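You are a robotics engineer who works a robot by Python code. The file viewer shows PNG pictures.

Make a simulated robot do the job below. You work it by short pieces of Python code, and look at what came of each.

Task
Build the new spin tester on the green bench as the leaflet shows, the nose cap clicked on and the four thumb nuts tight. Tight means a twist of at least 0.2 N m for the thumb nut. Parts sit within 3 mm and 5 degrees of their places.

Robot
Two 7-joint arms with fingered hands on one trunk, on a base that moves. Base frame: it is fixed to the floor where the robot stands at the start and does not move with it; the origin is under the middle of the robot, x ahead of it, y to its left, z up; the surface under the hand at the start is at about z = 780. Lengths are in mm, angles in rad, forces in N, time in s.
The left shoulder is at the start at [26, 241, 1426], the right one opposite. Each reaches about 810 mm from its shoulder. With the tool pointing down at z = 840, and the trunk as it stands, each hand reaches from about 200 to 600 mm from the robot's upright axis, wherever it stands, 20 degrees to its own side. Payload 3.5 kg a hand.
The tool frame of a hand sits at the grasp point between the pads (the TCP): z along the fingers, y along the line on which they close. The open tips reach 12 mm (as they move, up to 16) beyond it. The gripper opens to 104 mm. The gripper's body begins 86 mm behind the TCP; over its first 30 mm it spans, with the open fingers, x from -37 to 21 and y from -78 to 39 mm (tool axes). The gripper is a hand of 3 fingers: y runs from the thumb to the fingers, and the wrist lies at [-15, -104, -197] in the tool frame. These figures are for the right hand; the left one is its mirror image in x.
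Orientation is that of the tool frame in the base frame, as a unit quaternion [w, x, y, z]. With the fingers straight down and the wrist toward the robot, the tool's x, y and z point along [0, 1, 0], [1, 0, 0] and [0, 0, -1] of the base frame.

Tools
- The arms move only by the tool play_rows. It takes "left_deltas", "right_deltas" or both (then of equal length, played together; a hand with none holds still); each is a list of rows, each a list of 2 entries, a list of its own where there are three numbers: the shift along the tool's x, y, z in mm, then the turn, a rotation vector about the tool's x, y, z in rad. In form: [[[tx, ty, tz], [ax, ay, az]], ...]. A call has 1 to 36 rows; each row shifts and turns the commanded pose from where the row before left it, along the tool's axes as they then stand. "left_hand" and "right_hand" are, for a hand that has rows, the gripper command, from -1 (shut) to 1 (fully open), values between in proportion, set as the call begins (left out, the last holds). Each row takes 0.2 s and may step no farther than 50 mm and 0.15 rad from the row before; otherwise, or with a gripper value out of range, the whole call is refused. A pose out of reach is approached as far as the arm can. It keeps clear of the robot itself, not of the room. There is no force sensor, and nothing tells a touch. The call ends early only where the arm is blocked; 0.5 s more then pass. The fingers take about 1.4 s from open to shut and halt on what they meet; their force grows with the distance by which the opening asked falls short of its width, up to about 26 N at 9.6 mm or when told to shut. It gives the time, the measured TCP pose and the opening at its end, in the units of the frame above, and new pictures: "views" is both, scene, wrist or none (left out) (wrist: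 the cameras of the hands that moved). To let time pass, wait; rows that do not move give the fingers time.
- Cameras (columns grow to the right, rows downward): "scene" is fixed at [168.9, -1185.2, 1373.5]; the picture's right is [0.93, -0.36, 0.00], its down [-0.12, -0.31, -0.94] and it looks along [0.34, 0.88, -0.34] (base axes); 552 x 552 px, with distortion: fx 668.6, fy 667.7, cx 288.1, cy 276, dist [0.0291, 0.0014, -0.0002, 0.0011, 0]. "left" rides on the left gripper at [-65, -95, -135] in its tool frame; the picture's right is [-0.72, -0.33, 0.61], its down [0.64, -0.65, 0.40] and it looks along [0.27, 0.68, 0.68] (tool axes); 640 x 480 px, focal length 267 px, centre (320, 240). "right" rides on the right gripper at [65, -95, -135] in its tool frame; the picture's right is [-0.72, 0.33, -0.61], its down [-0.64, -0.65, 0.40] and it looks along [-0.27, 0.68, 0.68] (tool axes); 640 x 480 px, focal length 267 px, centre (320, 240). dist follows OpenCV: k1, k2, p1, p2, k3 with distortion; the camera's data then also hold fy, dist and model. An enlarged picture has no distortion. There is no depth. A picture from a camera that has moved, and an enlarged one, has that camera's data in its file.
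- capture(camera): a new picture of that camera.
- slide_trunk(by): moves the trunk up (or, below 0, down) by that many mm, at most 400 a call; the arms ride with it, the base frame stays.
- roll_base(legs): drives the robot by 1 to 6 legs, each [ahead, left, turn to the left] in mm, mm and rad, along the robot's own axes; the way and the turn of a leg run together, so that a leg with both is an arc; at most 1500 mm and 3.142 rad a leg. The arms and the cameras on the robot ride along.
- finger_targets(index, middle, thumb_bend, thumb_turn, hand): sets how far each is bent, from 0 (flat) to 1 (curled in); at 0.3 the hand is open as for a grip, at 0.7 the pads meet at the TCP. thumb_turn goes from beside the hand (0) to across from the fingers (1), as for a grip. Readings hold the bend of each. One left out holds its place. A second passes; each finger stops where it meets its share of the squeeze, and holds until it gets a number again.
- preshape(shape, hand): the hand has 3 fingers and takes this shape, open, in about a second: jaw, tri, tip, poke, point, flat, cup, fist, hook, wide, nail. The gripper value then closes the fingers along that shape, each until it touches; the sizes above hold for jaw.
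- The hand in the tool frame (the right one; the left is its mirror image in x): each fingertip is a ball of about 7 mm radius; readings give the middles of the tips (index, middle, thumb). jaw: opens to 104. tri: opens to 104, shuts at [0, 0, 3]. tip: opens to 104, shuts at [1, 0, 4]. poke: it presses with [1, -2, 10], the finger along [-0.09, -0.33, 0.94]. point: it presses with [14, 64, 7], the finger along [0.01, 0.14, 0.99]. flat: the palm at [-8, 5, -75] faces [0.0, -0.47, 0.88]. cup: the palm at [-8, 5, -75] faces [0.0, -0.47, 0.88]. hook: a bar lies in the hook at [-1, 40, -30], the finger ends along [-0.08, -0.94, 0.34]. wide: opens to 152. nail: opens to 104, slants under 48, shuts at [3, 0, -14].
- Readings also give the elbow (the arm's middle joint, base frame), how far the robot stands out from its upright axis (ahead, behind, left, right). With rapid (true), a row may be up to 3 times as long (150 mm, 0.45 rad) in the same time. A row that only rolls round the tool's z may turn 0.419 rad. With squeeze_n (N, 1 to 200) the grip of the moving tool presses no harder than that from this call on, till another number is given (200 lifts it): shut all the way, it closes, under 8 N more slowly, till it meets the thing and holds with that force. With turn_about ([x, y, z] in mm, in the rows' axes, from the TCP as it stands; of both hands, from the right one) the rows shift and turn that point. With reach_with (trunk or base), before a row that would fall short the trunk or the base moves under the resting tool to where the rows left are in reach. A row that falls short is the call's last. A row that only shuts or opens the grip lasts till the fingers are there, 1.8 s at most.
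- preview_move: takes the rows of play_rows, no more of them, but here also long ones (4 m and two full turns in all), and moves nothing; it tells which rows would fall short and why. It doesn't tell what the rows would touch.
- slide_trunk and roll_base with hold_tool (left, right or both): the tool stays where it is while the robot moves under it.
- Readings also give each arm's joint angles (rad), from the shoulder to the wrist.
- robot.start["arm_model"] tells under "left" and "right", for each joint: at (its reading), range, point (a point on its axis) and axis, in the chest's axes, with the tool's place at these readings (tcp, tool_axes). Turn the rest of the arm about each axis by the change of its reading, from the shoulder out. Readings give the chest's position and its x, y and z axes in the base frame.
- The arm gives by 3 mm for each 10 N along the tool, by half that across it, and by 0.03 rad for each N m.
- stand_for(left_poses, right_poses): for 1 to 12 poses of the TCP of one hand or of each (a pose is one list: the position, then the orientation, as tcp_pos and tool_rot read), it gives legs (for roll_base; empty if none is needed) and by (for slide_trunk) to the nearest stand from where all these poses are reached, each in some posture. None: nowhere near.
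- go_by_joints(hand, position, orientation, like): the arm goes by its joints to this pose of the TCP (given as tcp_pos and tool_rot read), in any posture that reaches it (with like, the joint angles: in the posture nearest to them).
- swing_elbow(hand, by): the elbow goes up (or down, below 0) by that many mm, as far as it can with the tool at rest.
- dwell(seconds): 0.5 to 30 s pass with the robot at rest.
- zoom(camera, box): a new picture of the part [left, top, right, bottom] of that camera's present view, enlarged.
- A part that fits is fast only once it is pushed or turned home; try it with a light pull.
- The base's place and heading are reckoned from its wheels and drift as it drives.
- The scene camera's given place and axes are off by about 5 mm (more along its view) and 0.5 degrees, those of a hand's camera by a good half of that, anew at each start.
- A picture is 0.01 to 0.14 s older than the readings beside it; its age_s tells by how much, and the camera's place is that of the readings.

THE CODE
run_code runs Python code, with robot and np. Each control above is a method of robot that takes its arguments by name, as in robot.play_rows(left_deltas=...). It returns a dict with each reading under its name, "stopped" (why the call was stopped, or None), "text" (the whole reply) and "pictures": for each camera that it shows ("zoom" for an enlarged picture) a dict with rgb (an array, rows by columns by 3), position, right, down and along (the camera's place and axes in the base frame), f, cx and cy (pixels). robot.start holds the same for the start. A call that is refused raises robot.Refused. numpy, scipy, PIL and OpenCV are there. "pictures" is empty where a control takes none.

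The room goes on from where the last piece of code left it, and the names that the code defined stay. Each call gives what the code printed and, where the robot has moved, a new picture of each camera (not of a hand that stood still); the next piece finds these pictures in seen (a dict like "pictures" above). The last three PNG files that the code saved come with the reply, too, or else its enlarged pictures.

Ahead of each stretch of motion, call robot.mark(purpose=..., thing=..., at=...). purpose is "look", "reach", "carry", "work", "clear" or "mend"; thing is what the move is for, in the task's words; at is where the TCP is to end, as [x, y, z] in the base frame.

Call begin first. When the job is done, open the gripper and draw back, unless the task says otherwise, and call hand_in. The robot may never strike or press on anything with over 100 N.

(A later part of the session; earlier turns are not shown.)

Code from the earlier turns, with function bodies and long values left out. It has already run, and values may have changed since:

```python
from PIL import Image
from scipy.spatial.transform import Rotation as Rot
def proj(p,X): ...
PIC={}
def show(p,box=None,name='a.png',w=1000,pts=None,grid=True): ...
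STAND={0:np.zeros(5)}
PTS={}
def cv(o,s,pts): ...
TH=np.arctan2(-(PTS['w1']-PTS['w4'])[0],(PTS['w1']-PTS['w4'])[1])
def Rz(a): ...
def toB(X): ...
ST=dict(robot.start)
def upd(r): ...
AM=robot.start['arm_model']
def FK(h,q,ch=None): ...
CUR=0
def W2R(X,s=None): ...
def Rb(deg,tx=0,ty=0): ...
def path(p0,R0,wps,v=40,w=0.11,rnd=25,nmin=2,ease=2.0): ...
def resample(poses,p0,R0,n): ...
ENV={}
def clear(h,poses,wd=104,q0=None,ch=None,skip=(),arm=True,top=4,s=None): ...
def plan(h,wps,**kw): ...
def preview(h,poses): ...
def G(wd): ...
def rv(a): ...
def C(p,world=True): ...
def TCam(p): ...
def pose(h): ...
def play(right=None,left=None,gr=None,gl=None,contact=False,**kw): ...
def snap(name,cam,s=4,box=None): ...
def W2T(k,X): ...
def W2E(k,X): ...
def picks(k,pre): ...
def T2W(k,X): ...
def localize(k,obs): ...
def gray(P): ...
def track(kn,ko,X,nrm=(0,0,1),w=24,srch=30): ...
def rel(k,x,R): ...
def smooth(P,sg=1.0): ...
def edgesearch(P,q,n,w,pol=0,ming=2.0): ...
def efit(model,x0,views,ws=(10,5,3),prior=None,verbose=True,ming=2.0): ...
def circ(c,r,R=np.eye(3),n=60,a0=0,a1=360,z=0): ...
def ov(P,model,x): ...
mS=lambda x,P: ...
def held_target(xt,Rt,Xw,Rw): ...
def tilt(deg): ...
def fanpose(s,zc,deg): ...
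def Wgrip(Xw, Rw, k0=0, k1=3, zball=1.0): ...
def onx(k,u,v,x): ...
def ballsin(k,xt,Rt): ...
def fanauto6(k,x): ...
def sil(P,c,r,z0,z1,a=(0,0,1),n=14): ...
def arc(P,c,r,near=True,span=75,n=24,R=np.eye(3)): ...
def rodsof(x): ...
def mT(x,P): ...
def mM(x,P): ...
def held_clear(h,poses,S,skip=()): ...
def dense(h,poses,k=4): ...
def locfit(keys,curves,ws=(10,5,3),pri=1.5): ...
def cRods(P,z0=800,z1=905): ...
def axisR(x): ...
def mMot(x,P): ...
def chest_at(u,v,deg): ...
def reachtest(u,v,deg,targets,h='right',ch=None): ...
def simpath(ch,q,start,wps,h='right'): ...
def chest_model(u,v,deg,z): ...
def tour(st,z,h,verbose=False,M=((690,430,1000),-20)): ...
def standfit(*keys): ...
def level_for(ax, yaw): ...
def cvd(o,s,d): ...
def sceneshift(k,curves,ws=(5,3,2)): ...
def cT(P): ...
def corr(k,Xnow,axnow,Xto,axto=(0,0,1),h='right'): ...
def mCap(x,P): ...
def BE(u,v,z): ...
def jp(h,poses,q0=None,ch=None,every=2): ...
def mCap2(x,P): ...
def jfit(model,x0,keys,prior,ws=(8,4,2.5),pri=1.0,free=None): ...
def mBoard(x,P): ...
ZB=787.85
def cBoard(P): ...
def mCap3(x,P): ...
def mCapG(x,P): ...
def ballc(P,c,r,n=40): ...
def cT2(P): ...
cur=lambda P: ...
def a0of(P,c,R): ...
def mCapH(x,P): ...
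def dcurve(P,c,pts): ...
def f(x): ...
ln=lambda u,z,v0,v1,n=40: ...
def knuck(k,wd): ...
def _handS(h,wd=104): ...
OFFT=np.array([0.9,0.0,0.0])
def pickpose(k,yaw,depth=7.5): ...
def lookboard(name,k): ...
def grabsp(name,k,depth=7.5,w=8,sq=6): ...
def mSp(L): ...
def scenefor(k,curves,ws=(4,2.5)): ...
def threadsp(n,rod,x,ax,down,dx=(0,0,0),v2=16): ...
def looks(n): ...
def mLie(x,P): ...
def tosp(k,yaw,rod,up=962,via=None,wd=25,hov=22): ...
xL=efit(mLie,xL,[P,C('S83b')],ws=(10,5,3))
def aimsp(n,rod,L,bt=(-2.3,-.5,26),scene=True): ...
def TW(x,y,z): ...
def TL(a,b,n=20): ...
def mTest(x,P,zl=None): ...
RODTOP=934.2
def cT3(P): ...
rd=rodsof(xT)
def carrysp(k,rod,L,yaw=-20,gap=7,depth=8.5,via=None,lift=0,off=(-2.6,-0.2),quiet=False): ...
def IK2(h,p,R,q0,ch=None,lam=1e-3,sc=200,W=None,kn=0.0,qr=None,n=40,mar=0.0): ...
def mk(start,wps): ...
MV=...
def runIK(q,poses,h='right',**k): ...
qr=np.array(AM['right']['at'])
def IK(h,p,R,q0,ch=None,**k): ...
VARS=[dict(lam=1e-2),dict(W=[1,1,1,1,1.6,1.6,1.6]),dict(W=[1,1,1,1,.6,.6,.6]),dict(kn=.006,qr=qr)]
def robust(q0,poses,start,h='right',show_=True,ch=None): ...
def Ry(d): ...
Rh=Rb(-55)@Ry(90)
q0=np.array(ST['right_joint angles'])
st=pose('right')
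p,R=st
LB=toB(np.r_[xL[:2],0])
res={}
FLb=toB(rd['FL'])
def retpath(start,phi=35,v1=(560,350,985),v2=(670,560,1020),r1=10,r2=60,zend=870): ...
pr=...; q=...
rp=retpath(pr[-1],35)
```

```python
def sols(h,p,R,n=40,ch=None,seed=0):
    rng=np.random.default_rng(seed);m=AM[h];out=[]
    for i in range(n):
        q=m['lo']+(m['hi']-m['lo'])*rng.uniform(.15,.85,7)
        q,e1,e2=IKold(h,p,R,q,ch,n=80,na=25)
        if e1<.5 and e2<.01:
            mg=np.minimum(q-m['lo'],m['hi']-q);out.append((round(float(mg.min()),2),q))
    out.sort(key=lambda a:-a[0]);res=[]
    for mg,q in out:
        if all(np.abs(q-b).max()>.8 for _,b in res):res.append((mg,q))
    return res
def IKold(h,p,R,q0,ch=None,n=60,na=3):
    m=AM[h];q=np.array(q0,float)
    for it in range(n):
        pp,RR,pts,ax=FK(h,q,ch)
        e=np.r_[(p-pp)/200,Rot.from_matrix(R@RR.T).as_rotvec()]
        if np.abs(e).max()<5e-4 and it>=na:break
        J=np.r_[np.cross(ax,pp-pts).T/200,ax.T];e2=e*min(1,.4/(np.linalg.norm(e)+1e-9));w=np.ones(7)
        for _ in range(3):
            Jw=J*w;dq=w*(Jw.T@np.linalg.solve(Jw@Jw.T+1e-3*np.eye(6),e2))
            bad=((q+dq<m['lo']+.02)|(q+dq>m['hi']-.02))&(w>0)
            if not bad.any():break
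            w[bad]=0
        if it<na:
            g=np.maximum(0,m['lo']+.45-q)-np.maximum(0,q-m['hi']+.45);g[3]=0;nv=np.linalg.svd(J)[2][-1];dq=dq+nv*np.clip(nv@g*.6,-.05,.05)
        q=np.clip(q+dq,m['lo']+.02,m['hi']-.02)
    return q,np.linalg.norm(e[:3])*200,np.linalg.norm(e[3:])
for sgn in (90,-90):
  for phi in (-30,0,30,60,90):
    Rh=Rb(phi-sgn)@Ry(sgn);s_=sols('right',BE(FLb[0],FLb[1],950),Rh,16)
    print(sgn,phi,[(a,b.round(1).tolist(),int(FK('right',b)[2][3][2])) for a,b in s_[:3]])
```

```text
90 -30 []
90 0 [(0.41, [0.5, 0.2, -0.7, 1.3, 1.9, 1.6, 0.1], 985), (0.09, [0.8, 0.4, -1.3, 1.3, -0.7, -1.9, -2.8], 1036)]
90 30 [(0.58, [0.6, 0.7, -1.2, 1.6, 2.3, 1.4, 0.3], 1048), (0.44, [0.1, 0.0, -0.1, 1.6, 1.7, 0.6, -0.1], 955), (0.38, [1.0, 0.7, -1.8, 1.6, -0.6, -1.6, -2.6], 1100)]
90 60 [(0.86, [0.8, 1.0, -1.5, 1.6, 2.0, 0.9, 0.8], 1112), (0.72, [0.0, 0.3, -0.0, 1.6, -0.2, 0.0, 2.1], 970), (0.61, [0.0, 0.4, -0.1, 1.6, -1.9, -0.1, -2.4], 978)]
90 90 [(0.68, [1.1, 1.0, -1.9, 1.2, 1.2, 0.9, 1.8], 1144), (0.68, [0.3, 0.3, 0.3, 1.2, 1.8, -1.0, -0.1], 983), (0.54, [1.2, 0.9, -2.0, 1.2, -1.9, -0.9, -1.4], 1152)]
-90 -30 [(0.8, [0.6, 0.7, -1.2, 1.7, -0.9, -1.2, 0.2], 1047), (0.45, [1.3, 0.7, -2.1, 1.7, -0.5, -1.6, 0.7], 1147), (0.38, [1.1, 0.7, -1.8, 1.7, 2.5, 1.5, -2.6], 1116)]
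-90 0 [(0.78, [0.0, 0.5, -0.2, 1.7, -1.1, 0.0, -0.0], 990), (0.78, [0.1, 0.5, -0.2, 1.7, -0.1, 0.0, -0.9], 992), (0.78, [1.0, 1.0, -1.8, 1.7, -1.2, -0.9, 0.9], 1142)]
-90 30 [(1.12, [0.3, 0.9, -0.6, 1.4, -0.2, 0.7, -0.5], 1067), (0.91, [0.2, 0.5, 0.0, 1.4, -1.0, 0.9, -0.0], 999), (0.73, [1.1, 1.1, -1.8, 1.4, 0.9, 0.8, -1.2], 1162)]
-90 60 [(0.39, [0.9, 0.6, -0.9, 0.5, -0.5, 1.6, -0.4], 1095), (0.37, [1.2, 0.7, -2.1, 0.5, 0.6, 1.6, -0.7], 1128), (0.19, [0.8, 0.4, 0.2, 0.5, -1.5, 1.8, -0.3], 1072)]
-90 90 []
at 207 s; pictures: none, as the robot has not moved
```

```python
def retpath(start,phi=-30,v1=(570,350,985),v2=(690,540,1030),y1=-45,r1=-5,y2=5,r2=-45,zend=915,zh=968):
    Rh=Rb(phi+90)@Ry(-90)
    return path(*start,[(start[0]+[0,0,110],start[1]),(BE(*v1),Rb(y1)@Ry(r1)),(BE(*v2),Rb(y2)@Ry(r2)),(BE(FLb[0]-5,FLb[1]-8,1010),Rh),(BE(FLb[0],FLb[1],zh),Rh),(BE(FLb[0],FLb[1],zend),Rh)],v=42,w=.12)
for nm in 'ce':
    q,pr=res[nm]
    for phi in (-30,-20):
        for kw in (dict(),dict(y1=-55,r1=0,y2=-25,r2=-20,v2=(690,560,1010))):
            print(nm,phi,end=' ');rp=retpath(pr[-1],phi,**kw);Q=robust(q,rp,pr[-1])
print(len(rp));clear('right',resample(rp,*pr[-1],80)[15:],14,q0=robust(q,rp[:4],pr[-1],show_=False)[-1],top=6,skip=('rodFL',))
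```

```text
c -30 end [-1.15  2.54  0.31  2.03 -0.22 -1.24  1.14] err 148.0 margin [0.   0.02 0.79 0.13 2.1  0.25 0.25] | j1 of variants [-1.15, 0.68, -1.15, 0.71] errs [148, 0, 148, 0] max j2 2.54
c -30 end [ 1.12  0.64 -1.98  1.58 -0.62 -1.5   0.67] err 0.2 margin [ 1.38  0.4   0.59  0.17  2.02 -0.02  0.25] | j1 of variants [1.12, 1.03, -1.17, 1.07] errs [0, 0, 142, 0] max j2 2.16
c -20 end [-1.16  2.55  0.24  2.   -0.4  -1.21  1.2 ] err 130.1 margin [-0.01  0.02  0.79  0.13  2.1   0.27  0.25] | j1 of variants [-1.16, 0.63, -1.16, 0.64] errs [130, 0, 130, 0] max j2 2.55
c -20 end [ 1.    0.77 -1.83  1.63 -0.85 -1.27  0.66] err 0.2 margin [ 1.38  0.4   0.74  0.17  2.01 -0.02  0.25] | j1 of variants [1.0, 0.89, -1.17, 0.95] errs [0, 0, 127, 0] max j2 2.16
e -30 end [ 0.86  0.68 -1.6   1.58 -0.8  -1.35  0.5 ] err 0.2 margin [1.77 0.44 0.5  0.13 2.06 0.04 0.32] | j1 of variants [0.86, 0.87, 0.86, 0.83] errs [0, 0, 0, 0] max j2 2.13
e -30 end [ 1.12  0.64 -1.98  1.58 -0.62 -1.5   0.67] err 0.2 margin [ 1.69  0.44  0.5   0.17  2.06 -0.02  0.32] | j1 of variants [1.12, 1.03, 1.24, 1.07] errs [0, 0, 0, 0] max j2 2.12
e -20 end [ 0.81  0.79 -1.56  1.63 -0.94 -1.16  0.57] err 0.2 margin [1.77 0.44 0.5  0.13 1.92 0.04 0.32] | j1 of variants [0.81, 0.84, 0.8, 0.78] errs [0, 0, 0, 0] max j2 2.13
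e -20 end [ 1.05  0.76 -1.9   1.63 -0.82 -1.3   0.69] err 0.2 margin [ 1.77  0.44  0.5   0.17  2.04 -0.    0.32] | j1 of variants [1.05, 1.0, 1.18, 0.97] errs [0, 0, 0, 0] max j2 2.12
32
right clear: [('feathers', 36, 'arm', 64), ('table', 48, 'cam', 64), ('fan', 65, 'finger', 64), ('cap', 73, 'finger', 64), ('rodFR', 76, 'finger', 31), ('display', 79, 'palm', 64)] ('ikerr 0.1', 'q', [1.05, 0.76, -1.9, 1.63, -0.83, -1.3, 0.69], 'elbow', [530.0, 496.0, 1114.0])
at 207 s; pictures: none, as the robot has not moved
```

```python
p,R=pose('right')
ph=BE(LB[0]-7,LB[1]-5,897)
pr=plan('right',[(np.r_[p[:2],962],R,30),(BE(700,520,978),Rb(5)),(BE(620,360,968),Rb(-5)),(ph,Rb(-55.4))],v=42)
clear('right',dense('right',pr),26,top=6);robust(np.array(ST['right_joint angles']),pr+[(ph-[0,0,97],Rb(-55))],pose('right'));preview('right',pr);clear('right',[(ph,Rb(-55))],104,arm=False)
```

```text
right clear: [('rodFR', 9, 'finger', 12), ('w2', 25, 'finger', 84), ('feathers', 26, 'finger', 46), ('fan', 32, 'finger', 0), ('w1', 33, 'finger', 77), ('sFR', 46, 'finger', 0)] ('ikerr 0.1', 'q', [0.72, 2.04, -1.76, 2.19, 0.24, -0.83, 2.44], 'elbow', [325.0, 314.0, 1344.0])
end [ 0.78  1.72 -1.99  1.93  0.05 -0.86  2.7 ] err 0.2 margin [-0.03  0.11  0.57  0.32  1.96  1.15  0.3 ] | j1 of variants [0.78, 0.6, 1.03, 0.89] errs [0, 0, 0, 0] max j2 2.46
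every row is in reach
right clear: [('w2', 16, 'finger', 0), ('w3', 27, 'finger', 0), ('w1', 62, 'finger', 0), ('w4', 74, 'finger', 0)]
at 207 s; pictures: scene
```

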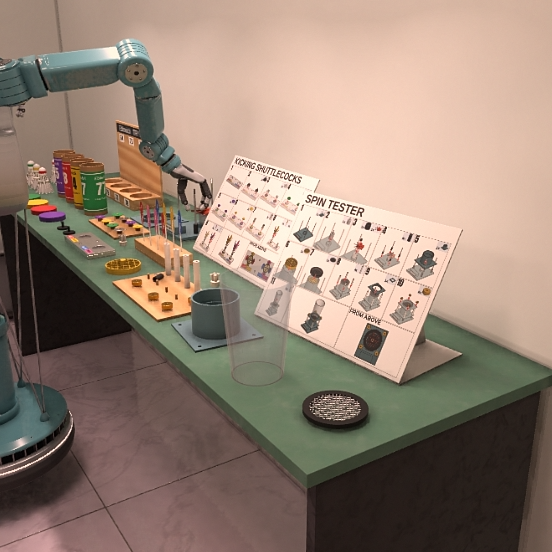

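```python
robot.mark(purpose='mend',thing='short black spacer',at=[float(a) for a in ph-[0,0,110]])
r=play(right=pr)
r=upd(robot.preshape(shape='nail',hand='right'));print(ST['right_fingertips'],ST['right_width'])
snap('R93','right',4);locfit(['R93'],lambda P:cBoard(P)+cPegs(P),ws=(14,7,3)) if 'cPegs' in globals() else locfit(['R93'],cBoard,ws=(14,7,3))
P=C('R93');xL=efit(mLie,xL,[P,C('R84')],ws=(6,3));print(toB(np.r_[xL[:2],0]),np.degrees(xL[2]-TH))
show(PIC['R93'],[500,500,1700,1700],'a.png',1000,pts=[proj(P,c) for c in cBoard(P)+mLie(xL,P)])
```

```text
right meas-cmd [ 1.7 -0.8 -1. ] [ 0.19 -0.34 -0.01]
right t 211.7 tcp [434.77 382.61 896.28] benchW [510.4 297.  896.3] yaw/tilt [-55.41  -0.1    0.3 ] w 23.2 q [0.806, 2.056, -1.805, 2.189, 0.264, -0.831, 2.382] elbowB [ 312.  309. 1334.] tips [[5.7, 19.8, 4.4], [-10.8, 19.6, 3.5], [0.1, -19.9, 3.2]]
[[-0.3, 58.1, 1.9], [-8.7, -2.6, -44.7], [0.7, -57.7, 2.6]] 92.6
R93 nz [ 1.94 -0.51 -0.57] [-0.14 -0.08  0.25] inl 89 / 101
fit [438.   408.02   0.82] inliers 74 of 136 rms 0.78
[516.29 302.93   0.  ] 34.51790052180304
a.png origin 500 500 scale 0.8333
at 222 s; pictures: scene, right, a.png
```

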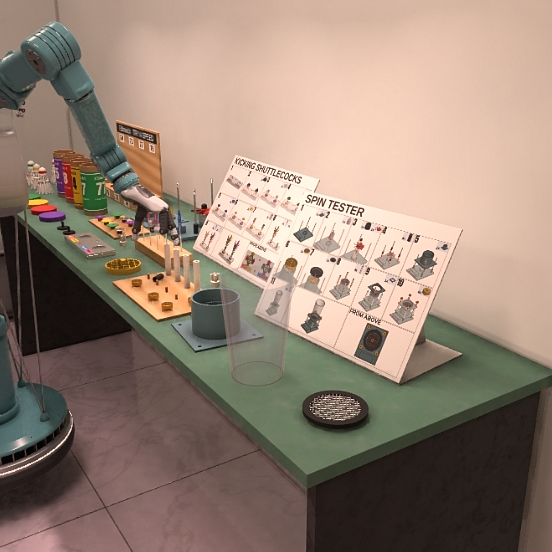

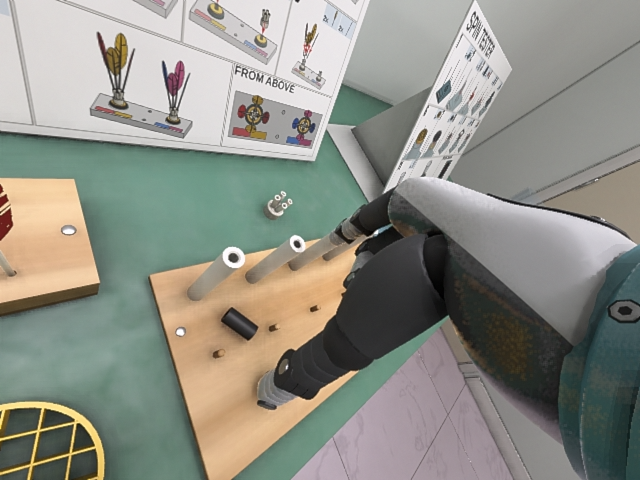

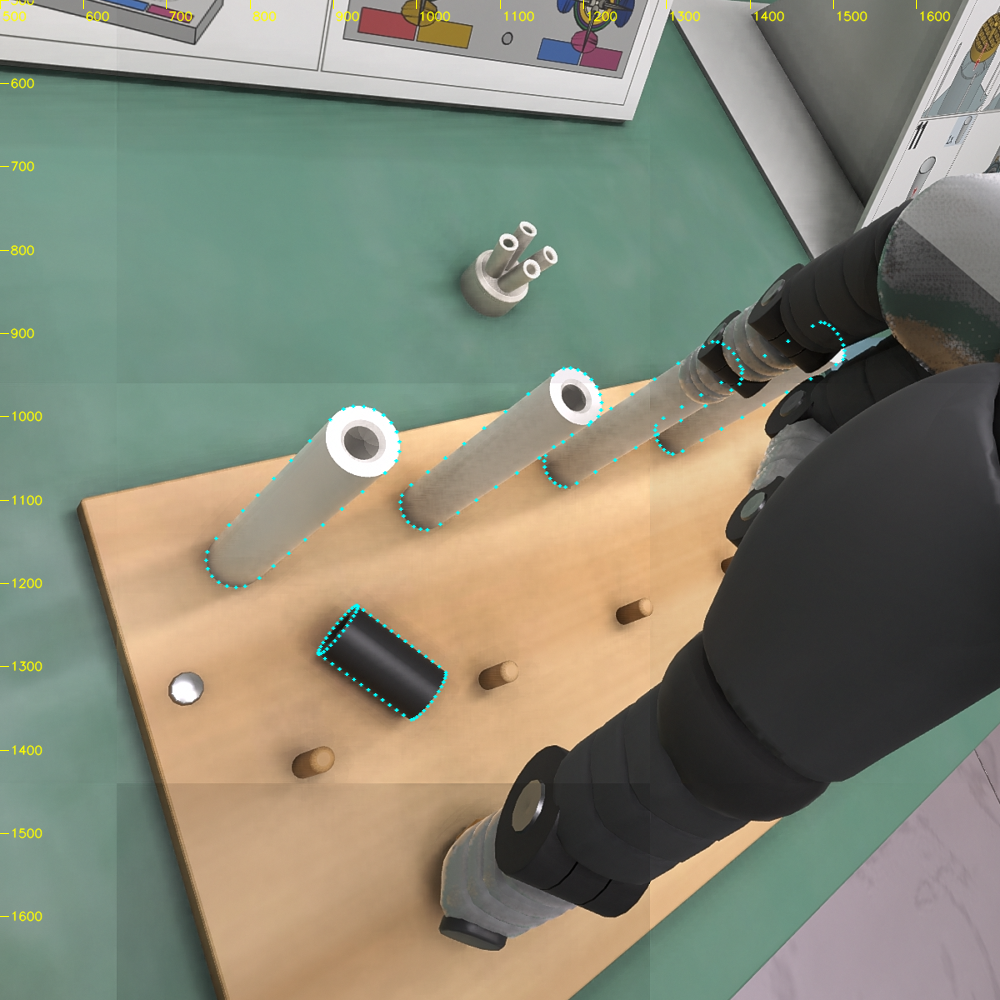

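```python
aL=np.array([np.cos(xL[2]),np.sin(xL[2]),0]);cL=np.r_[xL[:2],ZB+7.45]
Rg=Rb(np.degrees(xL[2]-TH)-90-np.degrees(STAND[CUR][2])*0)
aE=W2E('R93',cL+aL)-W2E('R93',cL);print(np.degrees(np.arctan2(aE[1],aE[0])),np.degrees(np.arctan2(Rg[1,0],Rg[0,0])))
ya=np.arctan2(aE[1],aE[0]);Rg=Rz(ya-np.arctan2(Rg[1,0],Rg[0,0]))@Rg
pin=W2E('R93',cL-aL*8)
p1=np.r_[(pin-Rg@[1.0,0,0])[:2],822]
pr=plan('right',[(p1,Rg)],v=12)
r=play(right=pr,gr=G(25),squeeze_n=5)
snap('R94','right',4);snap('S94','scene',6,[110,225,202,317]);locfit(['R94'],cBoard,ws=(14,7,3))
print('spacer in tool',W2T('R94',cL).round(1),'pegs',[W2T('R94',np.r_[PTS[k][:2],ZB+14]).round(1) for k in ('b1','b2')],'w2',W2T('R94',PTS['w2']).round(1))
show(PIC['R94'],[700,700,1700,1600],'a.png',1000,pts=[proj(C('R94'),c) for c in mLie(xL,C('R94'))]);show(PIC['S94'],[130,50,450,400],'b.png',1000)
```

```text
45.84881531374108 47.08615305373708
right meas-cmd [ 2.  -0.8  0.6] [-0.19 -0.1   0.44]
right t 226.2 tcp [431.5  383.7  822.33] benchW [507.4 298.7 822.3] yaw/tilt [-56.43  -0.13  -0.04] w 25.3 q [0.84, 1.81, -1.988, 2.018, 0.108, -0.878, 2.611] elbowB [ 362.  310. 1279.] tips [[2.2, 19.2, -13.6], [-9.3, -2.9, -47.0], [1.9, -19.3, -15.6]]
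R94 nz [ 1.32 -0.74 -0.81] [-0.22 -0.09  0.38] inl 77 / 82
spacer in tool [ 9.  -1.  26.7] pegs [array([ 10.2, -30. ,  19.9]), array([-22.1,  15.6,  20.3])] w2 [ 22.6  47.7 -49.6]
a.png origin 700 700 scale 1.0
b.png origin 130 50 scale 2.8571
at 226 s; pictures: scene, right, a.png, b.png
```

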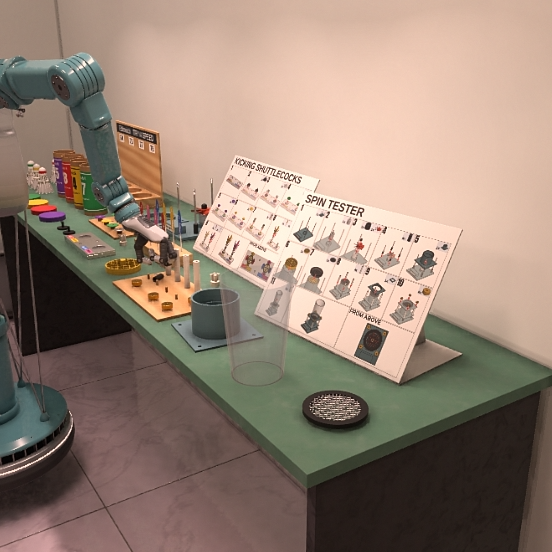

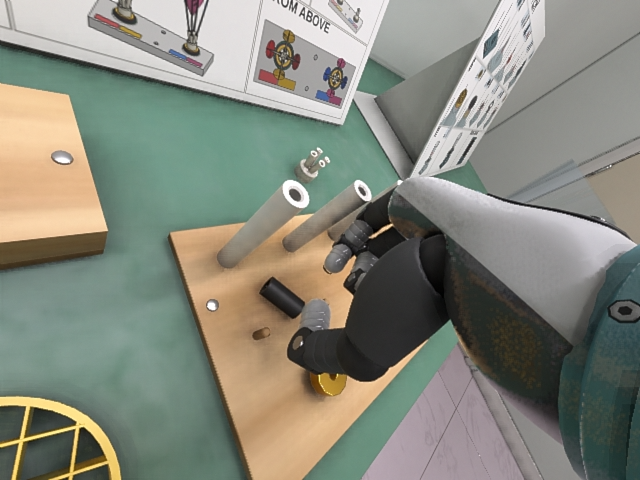

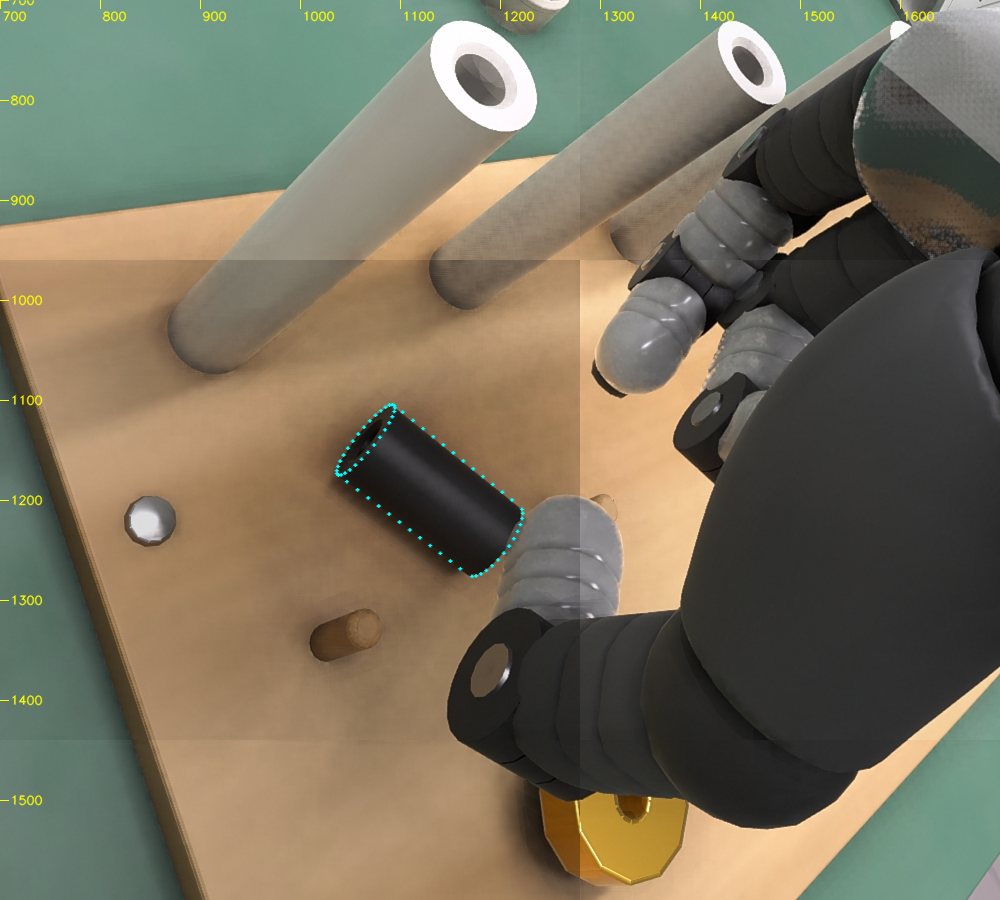

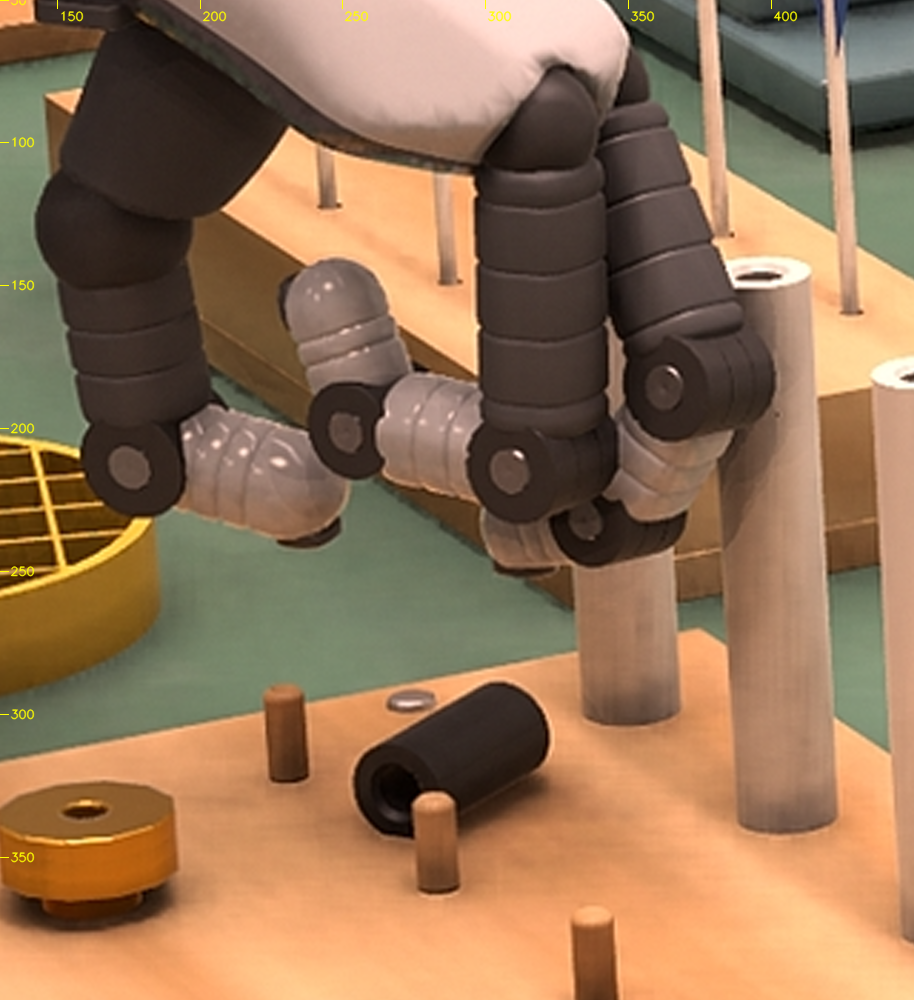

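```python
S=C('S94');tp=np.array(ST['right_fingertips']);P=C('R94')
def nailz(t,uv):
    X=T2W('R94',t);zs=np.arange(0,14,.1);e=[abs(proj(S,X-[0,0,z])[1]-uv[1]) for z in zs];return zs[np.argmin(e)],proj(S,X).round(1)
q=cv((130,50),2.8571,[(305,546),(525,575)]);print(nailz(tp[2],q[0]),nailz(tp[0],q[1]),q)
# index PIP from both views
def tri2(a,b):
    A=np.zeros((3,3));bb=np.zeros(3)
    for P_,uv in (a,b):
        d=P_['along']+P_['right']*(uv[0]-P_['cx'])/P_['f']+P_['down']*(uv[1]-P_['cy'])/P_['f'];d/=np.linalg.norm(d);M=np.eye(3)-np.outer(d,d);A+=M;bb+=M@P_['position']
    return np.linalg.solve(A,bb)
print('index PIP',W2T('R94',tri2((S,cv((130,50),2.8571,[(700,385)])[0]),(P,(1490,850)))).round(1),'thumb IP',W2T('R94',tri2((S,cv((130,50),2.8571,[(150,462)])[0]),(P,(1215,1400)))).round(1))
pts=[ballc(S,T2W('R94',t),r_) for t,r_ in ((tp[0],7),(tp[2],8))]
show(PIC['S94'],[160,170,400,340],'b.png',1100,pts=[proj(S,c) for c in pts])
```

```text
(np.float64(9.5), array([234.7, 219.7])) (np.float64(7.300000000000001), array([315.4, 234.7])) [[236.93 241.28]
 [313.93 251.43]]
index PIP [  4.   50.3 -39.6] thumb IP [  1.3 -42.9 -16.5]
b.png origin 160 170 scale 4.5833
at 226 s; pictures: b.png
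```

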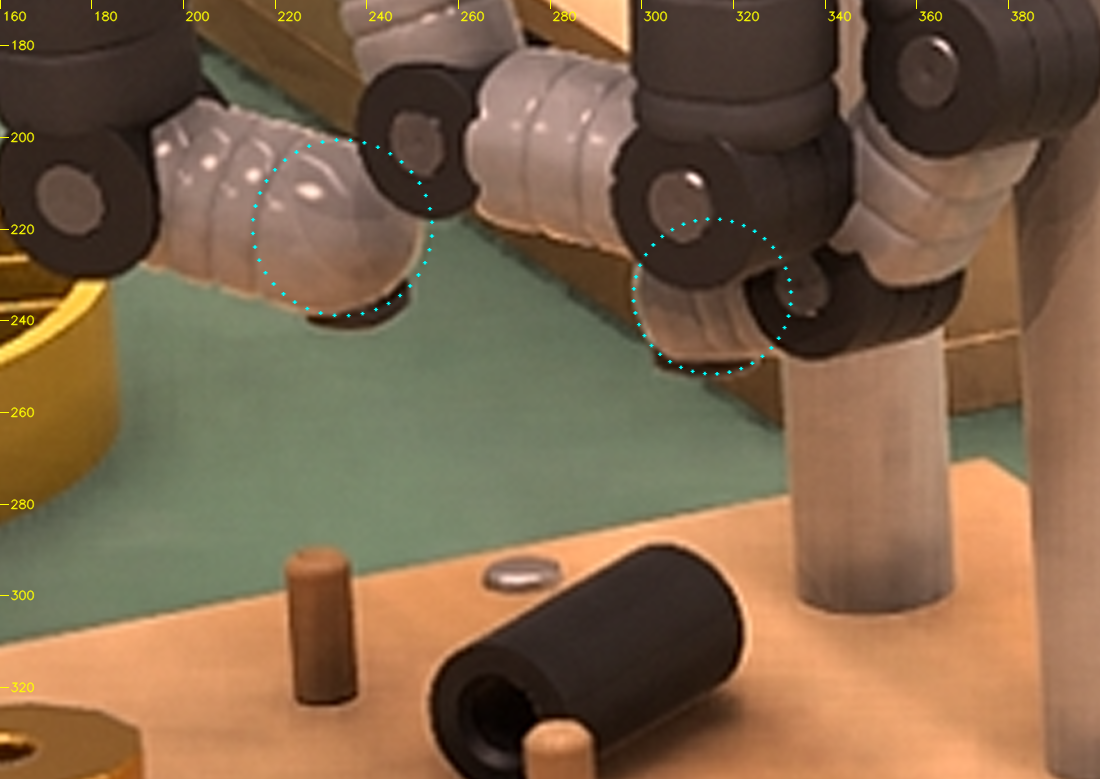

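```python
p,R=pose('right');E=lambda X:W2E('R94',X)
up=E(cL+[0,0,1])-E(cL);R1=rv(np.cross(-R[:,2],up))@R;R1=Rz(np.radians(2.0))@R1
p1=E(cL-aL*9.6)-R1@[2.0,0,-7.0-7.45+0.3]
T=lambda X:(R1.T@(E(X)-p1)).round(1)
print('spacer',T(cL),'peg1',T(np.r_[PTS['b1'][:2],ZB+14]),'peg2',T(np.r_[PTS['b2'][:2],ZB+14]),'w2',T(PTS['w2']),'nutC',T(PTS['nutC']),R.T@(p1-p))
assert T(np.r_[PTS['b1'][:2],ZB+14])[0]>13.3
pr=plan('right',[(p1+[0,0,20],R1,9),(p1,R1,6)],rnd=4,ease=1.5)
r=play(right=pr,contact=True)
snap('R95','right',6,[250,220,410,380]);snap('S95','scene',6,[110,225,202,317])
show(PIC['R95'],[0,0,900,900],'a.png',800);show(PIC['S95'],[150,200,400,400],'b.png',1000)
```

```text
spacer [ 11.6   0.4 -14.2] peg1 [ 13.8 -28.6 -20.7] peg2 [-20.   15.9 -20.7] w2 [ 23.7  49.  -90.7] nutC [-42.5 -28.  -20.8] [-2.57 -1.05 40.84]
right meas-cmd [-0.8 -1.2  0.1] [-0.25  0.21 -0.32]
right t 228.2 tcp [429.01 382.48 781.49] benchW [504.7 298.  781.5] yaw/tilt [-54.43   0.22   0.09] w 25.2 q [0.815, 1.672, -2.068, 1.894, 0.016, -0.855, 2.752] elbowB [ 386.  315. 1249.] tips [[1.6, 20.0, -14.5], [-9.3, -2.9, -47.0], [1.9, -19.3, -15.6]]
a.png origin 0 0 scale 0.8889
b.png origin 150 200 scale 4.0
at 228 s; pictures: scene, right, a.png, b.png
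```

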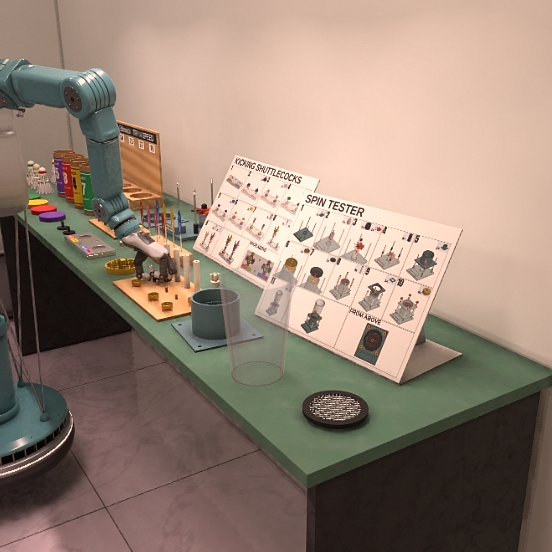

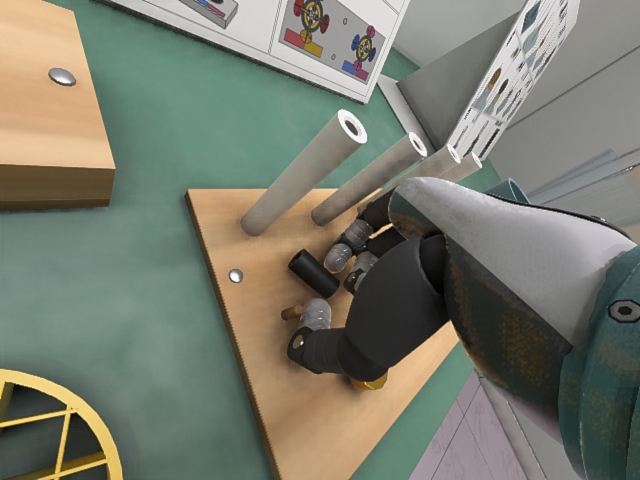

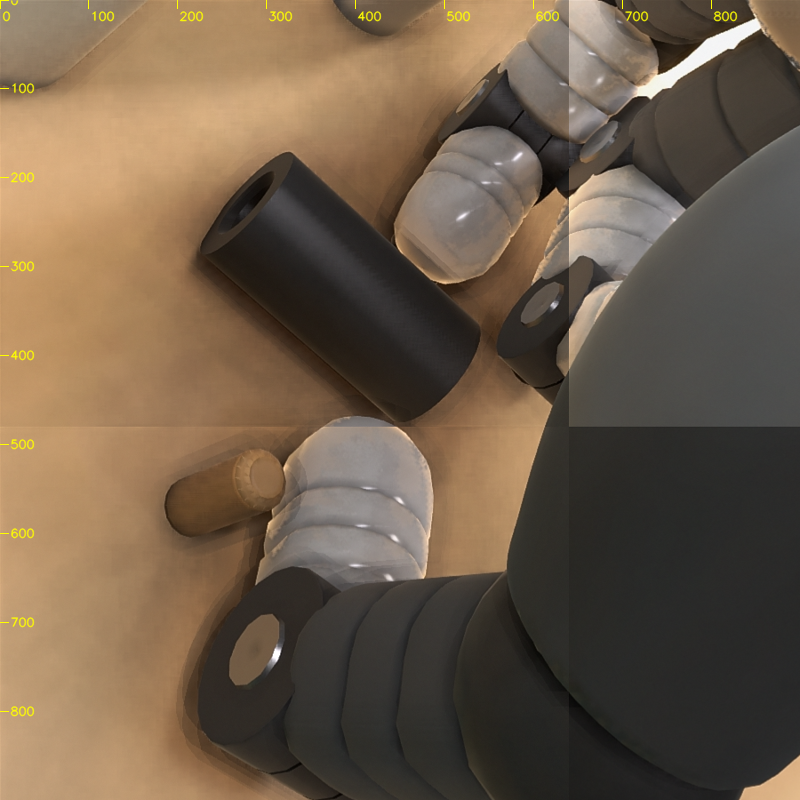

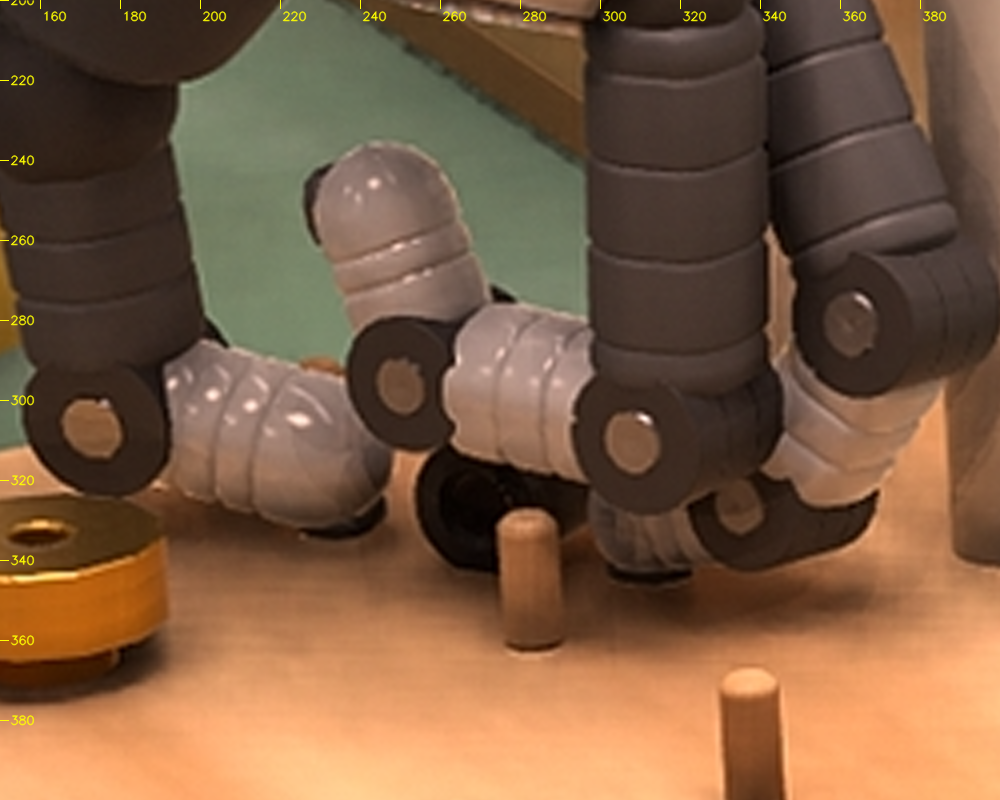

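```python
p,R=pose('right')
r=play(right=[(p-[0,0,.8],R)],gr=-1,contact=True,squeeze_n=3)
snap('R96','right',6,[250,220,410,380])
print(ST['right_bend'])
show(PIC['R96'],[100,100,800,800],'a.png',800)
```

```text
right meas-cmd [-0.5 -1.4  0.7] [-0.31  0.15 -0.34]
right t 229.3 tcp [429.01 382.48 780.69] benchW [504.7 298.  780.7] yaw/tilt [-54.43   0.22   0.09] w 12.0 q [0.815, 1.67, -2.068, 1.892, 0.014, -0.855, 2.754] elbowB [ 386.  315. 1249.] tips [[2.9, 10.9, -14.0], [-9.1, -4.1, -48.7], [2.2, -15.0, -15.3]]
[0.74, 0.94, 0.5, 1.0]
a.png origin 100 100 scale 1.1429
at 229 s; pictures: scene, right, a.png
```

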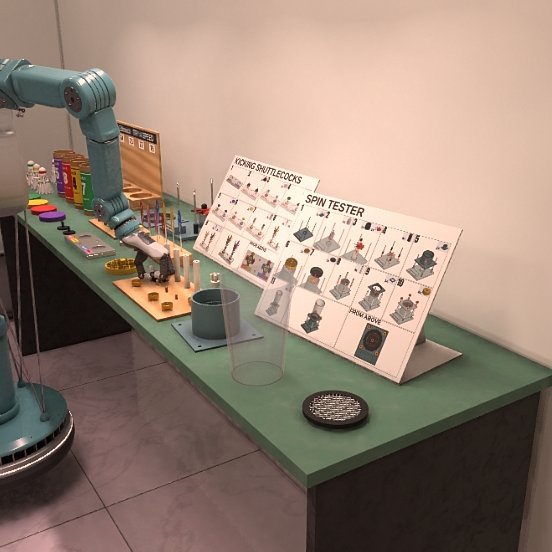

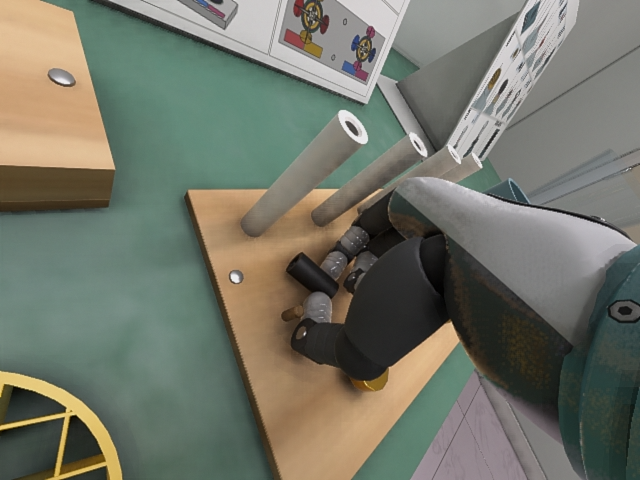

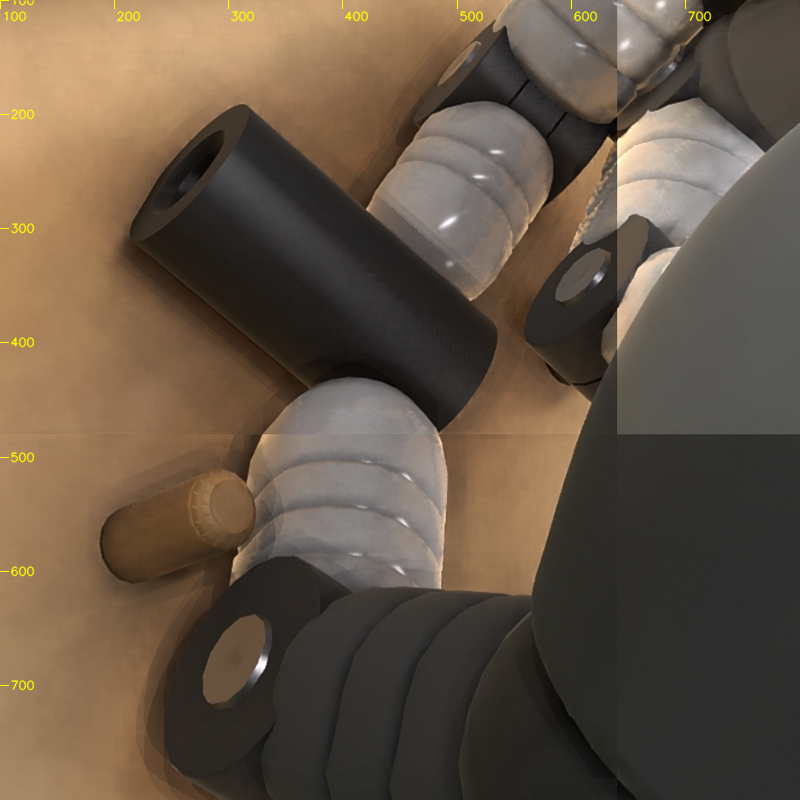

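```python
def mCylT(x,P):
    # lying cylinder in the tool frame: centre, axis = x turned about y and z
    Rr=rv(np.array([0,x[3],x[4]]));a=Rr[:,0];R=np.stack([Rr[:,1],Rr[:,2],a],1);c=x[:3];d=P['position']-c;a0=np.degrees(np.arctan2(d@R[:,1],d@R[:,0]))
    return sil(P,c,7.45,-1,14,a,14)+[circ(c+a*15,7.45,R,36),circ(c+a*14,3.5,R,20),circ(c-a*15,7.45,R,16,a0-65,a0+65)]
xa=efit(mCylT,[11.6,-2,-14.2,0,0],[TCam('R96')],ws=(14,8,4,2.5),prior=[3,3,2,.1,.1])
p,R=pose('right')
r=play(right=[(p+[0,0,z],R) for z in (5,13,22,30)],contact=False,squeeze_n=2.5)
snap('R97','right',6,[250,220,410,380]);snap('S97','scene',6,[110,225,202,317])
xb=efit(mCylT,xa,[TCam('R97')],ws=(14,8,4,2.5),prior=[3,3,2,.2,.1])
a=show(PIC['R97'],[100,100,800,800],None,800,pts=ov(TCam('R97'),mCylT,xb));b=show(PIC['S97'],[150,130,400,380],None,800);Image.fromarray(np.hstack([a,b])).save('a.png')
```

```text
fit [ 12.49  -1.32 -13.22   0.     0.02] inliers 70 of 100 rms 0.38
right meas-cmd [0.4 0.3 0.6] [-0.25  0.25 -0.24]
right t 230.5 tcp [429.19 382.61 810.95] benchW [504.9 298.1 811. ] yaw/tilt [-54.55   0.23  -0.07] w 10.9 q [0.82, 1.778, -2.007, 1.988, 0.061, -0.859, 2.648] elbowB [ 366.  310. 1271.] tips [[3.4, 12.0, -14.4], [-8.1, -4.3, -52.8], [1.5, -14.5, -15.1]]
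fit [ 12.47  -0.43 -13.23  -0.02  -0.  ] inliers 79 of 100 rms 0.15
at 231 s; pictures: scene, right, a.png
```

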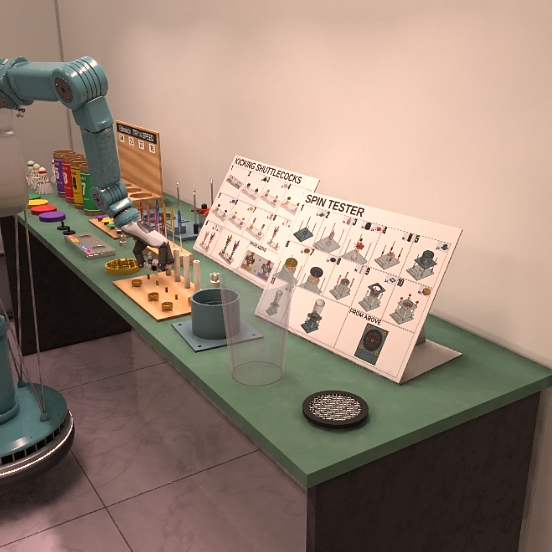

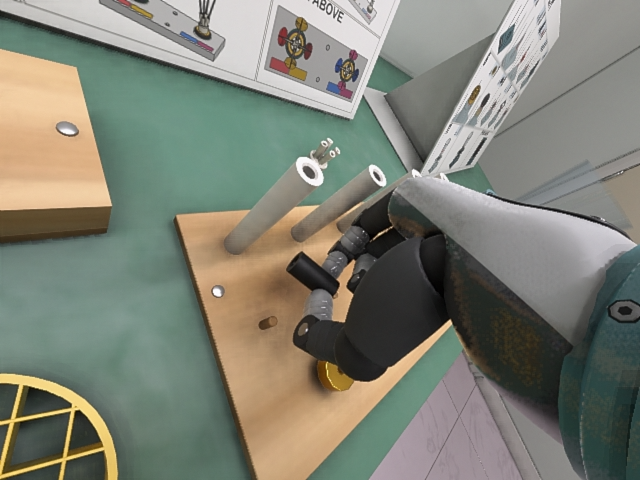

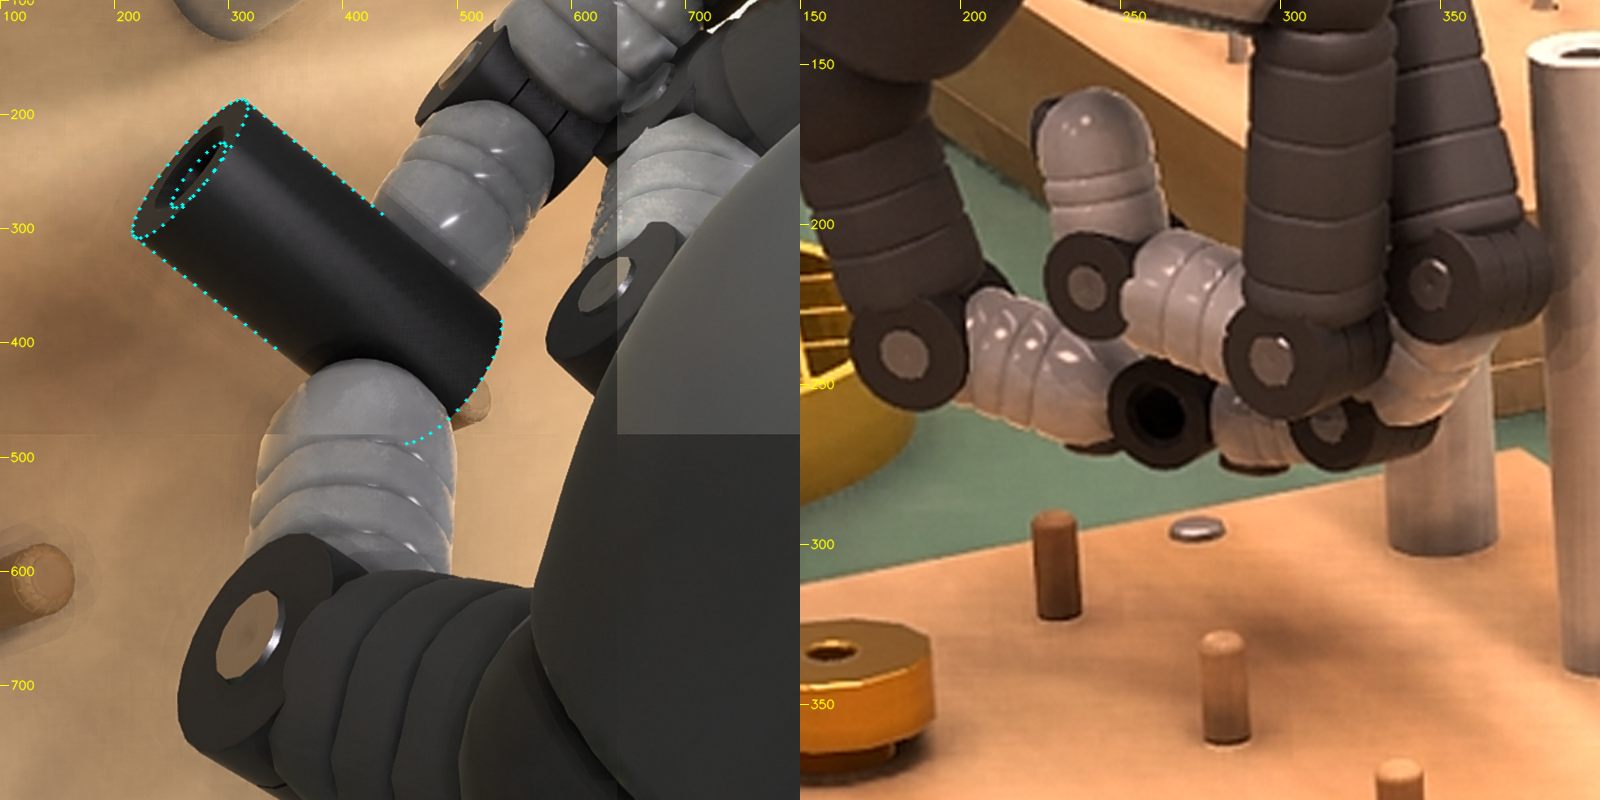

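```python
ENV.pop('lying',None)
bT=np.array([27.5,-0.4,-13.0])
def retpath(phi=-28,v1=(590,360,975),v2=(705,540,1020),y1=-40,r1=-8,y2=12,r2=-50,gap=10):
    p,R=pose('right');Rh=Rb(phi+90)@Ry(-90);pt=W2R(np.r_[rd['FL'][:2],RODTOP+gap])+OFFT-Rh@bT
    return plan('right',[(np.r_[p[:2],895],R,30),(BE(*v1),Rb(y1)@Ry(r1)),(BE(*v2),Rb(y2)@Ry(r2)),(pt+[-3,-8,24],Rh),(pt,Rh,14)],v=45,w=.135),pt,Rh
q0=np.array(ST['right_joint angles'])
for kw in (dict(),dict(y1=-48,r1=-4),dict(y1=-48,r1=-4,v1=(570,360,975),y2=5),dict(y1=-50,r1=0,v1=(570,360,975),v2=(720,560,1010),y2=10,r2=-45)):
    pr,pt,Rh=retpath(**kw);print(len(pr),end=' ');robust(q0,pr+[(pt-[0,0,z],Rh) for z in (30,60)],pose('right'))
d=dense('right',pr,3);clear('right',d[12:],30,top=5);held_clear('right',d[10:-6],[[x_,0,-13,7.5] for x_ in (2,12,22)]);preview('right',pr+[(pt-[0,0,z],Rh) for z in (30,60)])
for z in (40,55,70):clear('right',[(pt-[0,0,z],Rh)],30,q0=robust(q0,pr,pose('right'),show_=False)[-1],skip=('rodFL',))
```

```text
27 end [ 0.81  0.71 -1.5   1.56 -0.86 -1.25  0.5 ] err 0.2 margin [1.75 0.49 0.56 0.18 2.   0.14 0.35] | j1 of variants [0.81, 0.84, 0.79, 0.79] errs [0, 0, 0, 0] max j2 2.07
28 end [ 0.83  0.71 -1.54  1.56 -0.85 -1.26  0.51] err 0.2 margin [1.79 0.49 0.56 0.18 2.02 0.14 0.35] | j1 of variants [0.83, 0.85, 0.82, 0.81] errs [0, 0, 0, 0] max j2 2.07
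28 end [ 0.88  0.71 -1.61  1.56 -0.82 -1.29  0.54] err 0.2 margin [1.78 0.47 0.56 0.15 2.05 0.03 0.35] | j1 of variants [0.88, 0.88, 0.89, 0.85] errs [0, 0, 0, 0] max j2 2.10
28 end [ 0.86  0.71 -1.59  1.56 -0.83 -1.28  0.53] err 0.2 margin [1.79 0.45 0.56 0.14 2.03 0.16 0.35] | j1 of variants [0.86, 0.87, 0.86, 0.83] errs [0, 0, 0, 0] max j2 2.12
right clear: [('w2', 33, 'finger', 0), ('rodFL', 34, 'finger', 71), ('feathers', 35, 'finger', 10), ('w1', 36, 'finger', 0), ('rodFR', 61, 'finger', 45)] ('ikerr 0.1', 'q', [0.99, 0.81, -1.61, 1.77, -0.71, -1.33, 0.41], 'elbow', [524.0, 483.0, 1110.0])
held clear [('rodFL', (22, 67)), ('w1', (31, 0)), ('feathers', (44, 8)), ('w2', (47, 0))]
every row is in reach
right clear: [('feathers', 44, 'arm', 0), ('table', 64, 'cam', 0), ('cap', 75, 'finger', 0), ('fan', 76, 'finger', 0)] ('ikerr 0.0', 'q', [0.89, 0.75, -1.57, 1.64, -0.8, -1.29, 0.48], 'elbow', [513.0, 494.0, 1086.0])
right clear: [('feathers', 37, 'arm', 0), ('table', 49, 'cam', 0), ('fan', 62, 'finger', 0), ('cap', 65, 'finger', 0)] ('ikerr 0.1', 'q', [0.87, 0.72, -1.58, 1.58, -0.82, -1.28, 0.52], 'elbow', [510.0, 500.0, 1079.0])
right clear: [('feathers', 31, 'arm', 0), ('table', 34, 'cam', 0), ('fan', 47, 'finger', 0), ('cap', 56, 'finger', 0)] ('ikerr 0.0', 'q', [0.85, 0.7, -1.59, 1.52, -0.84, -1.27, 0.56], 'elbow', [508.0, 506.0, 1073.0])
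at 231 s; pictures: scene
```

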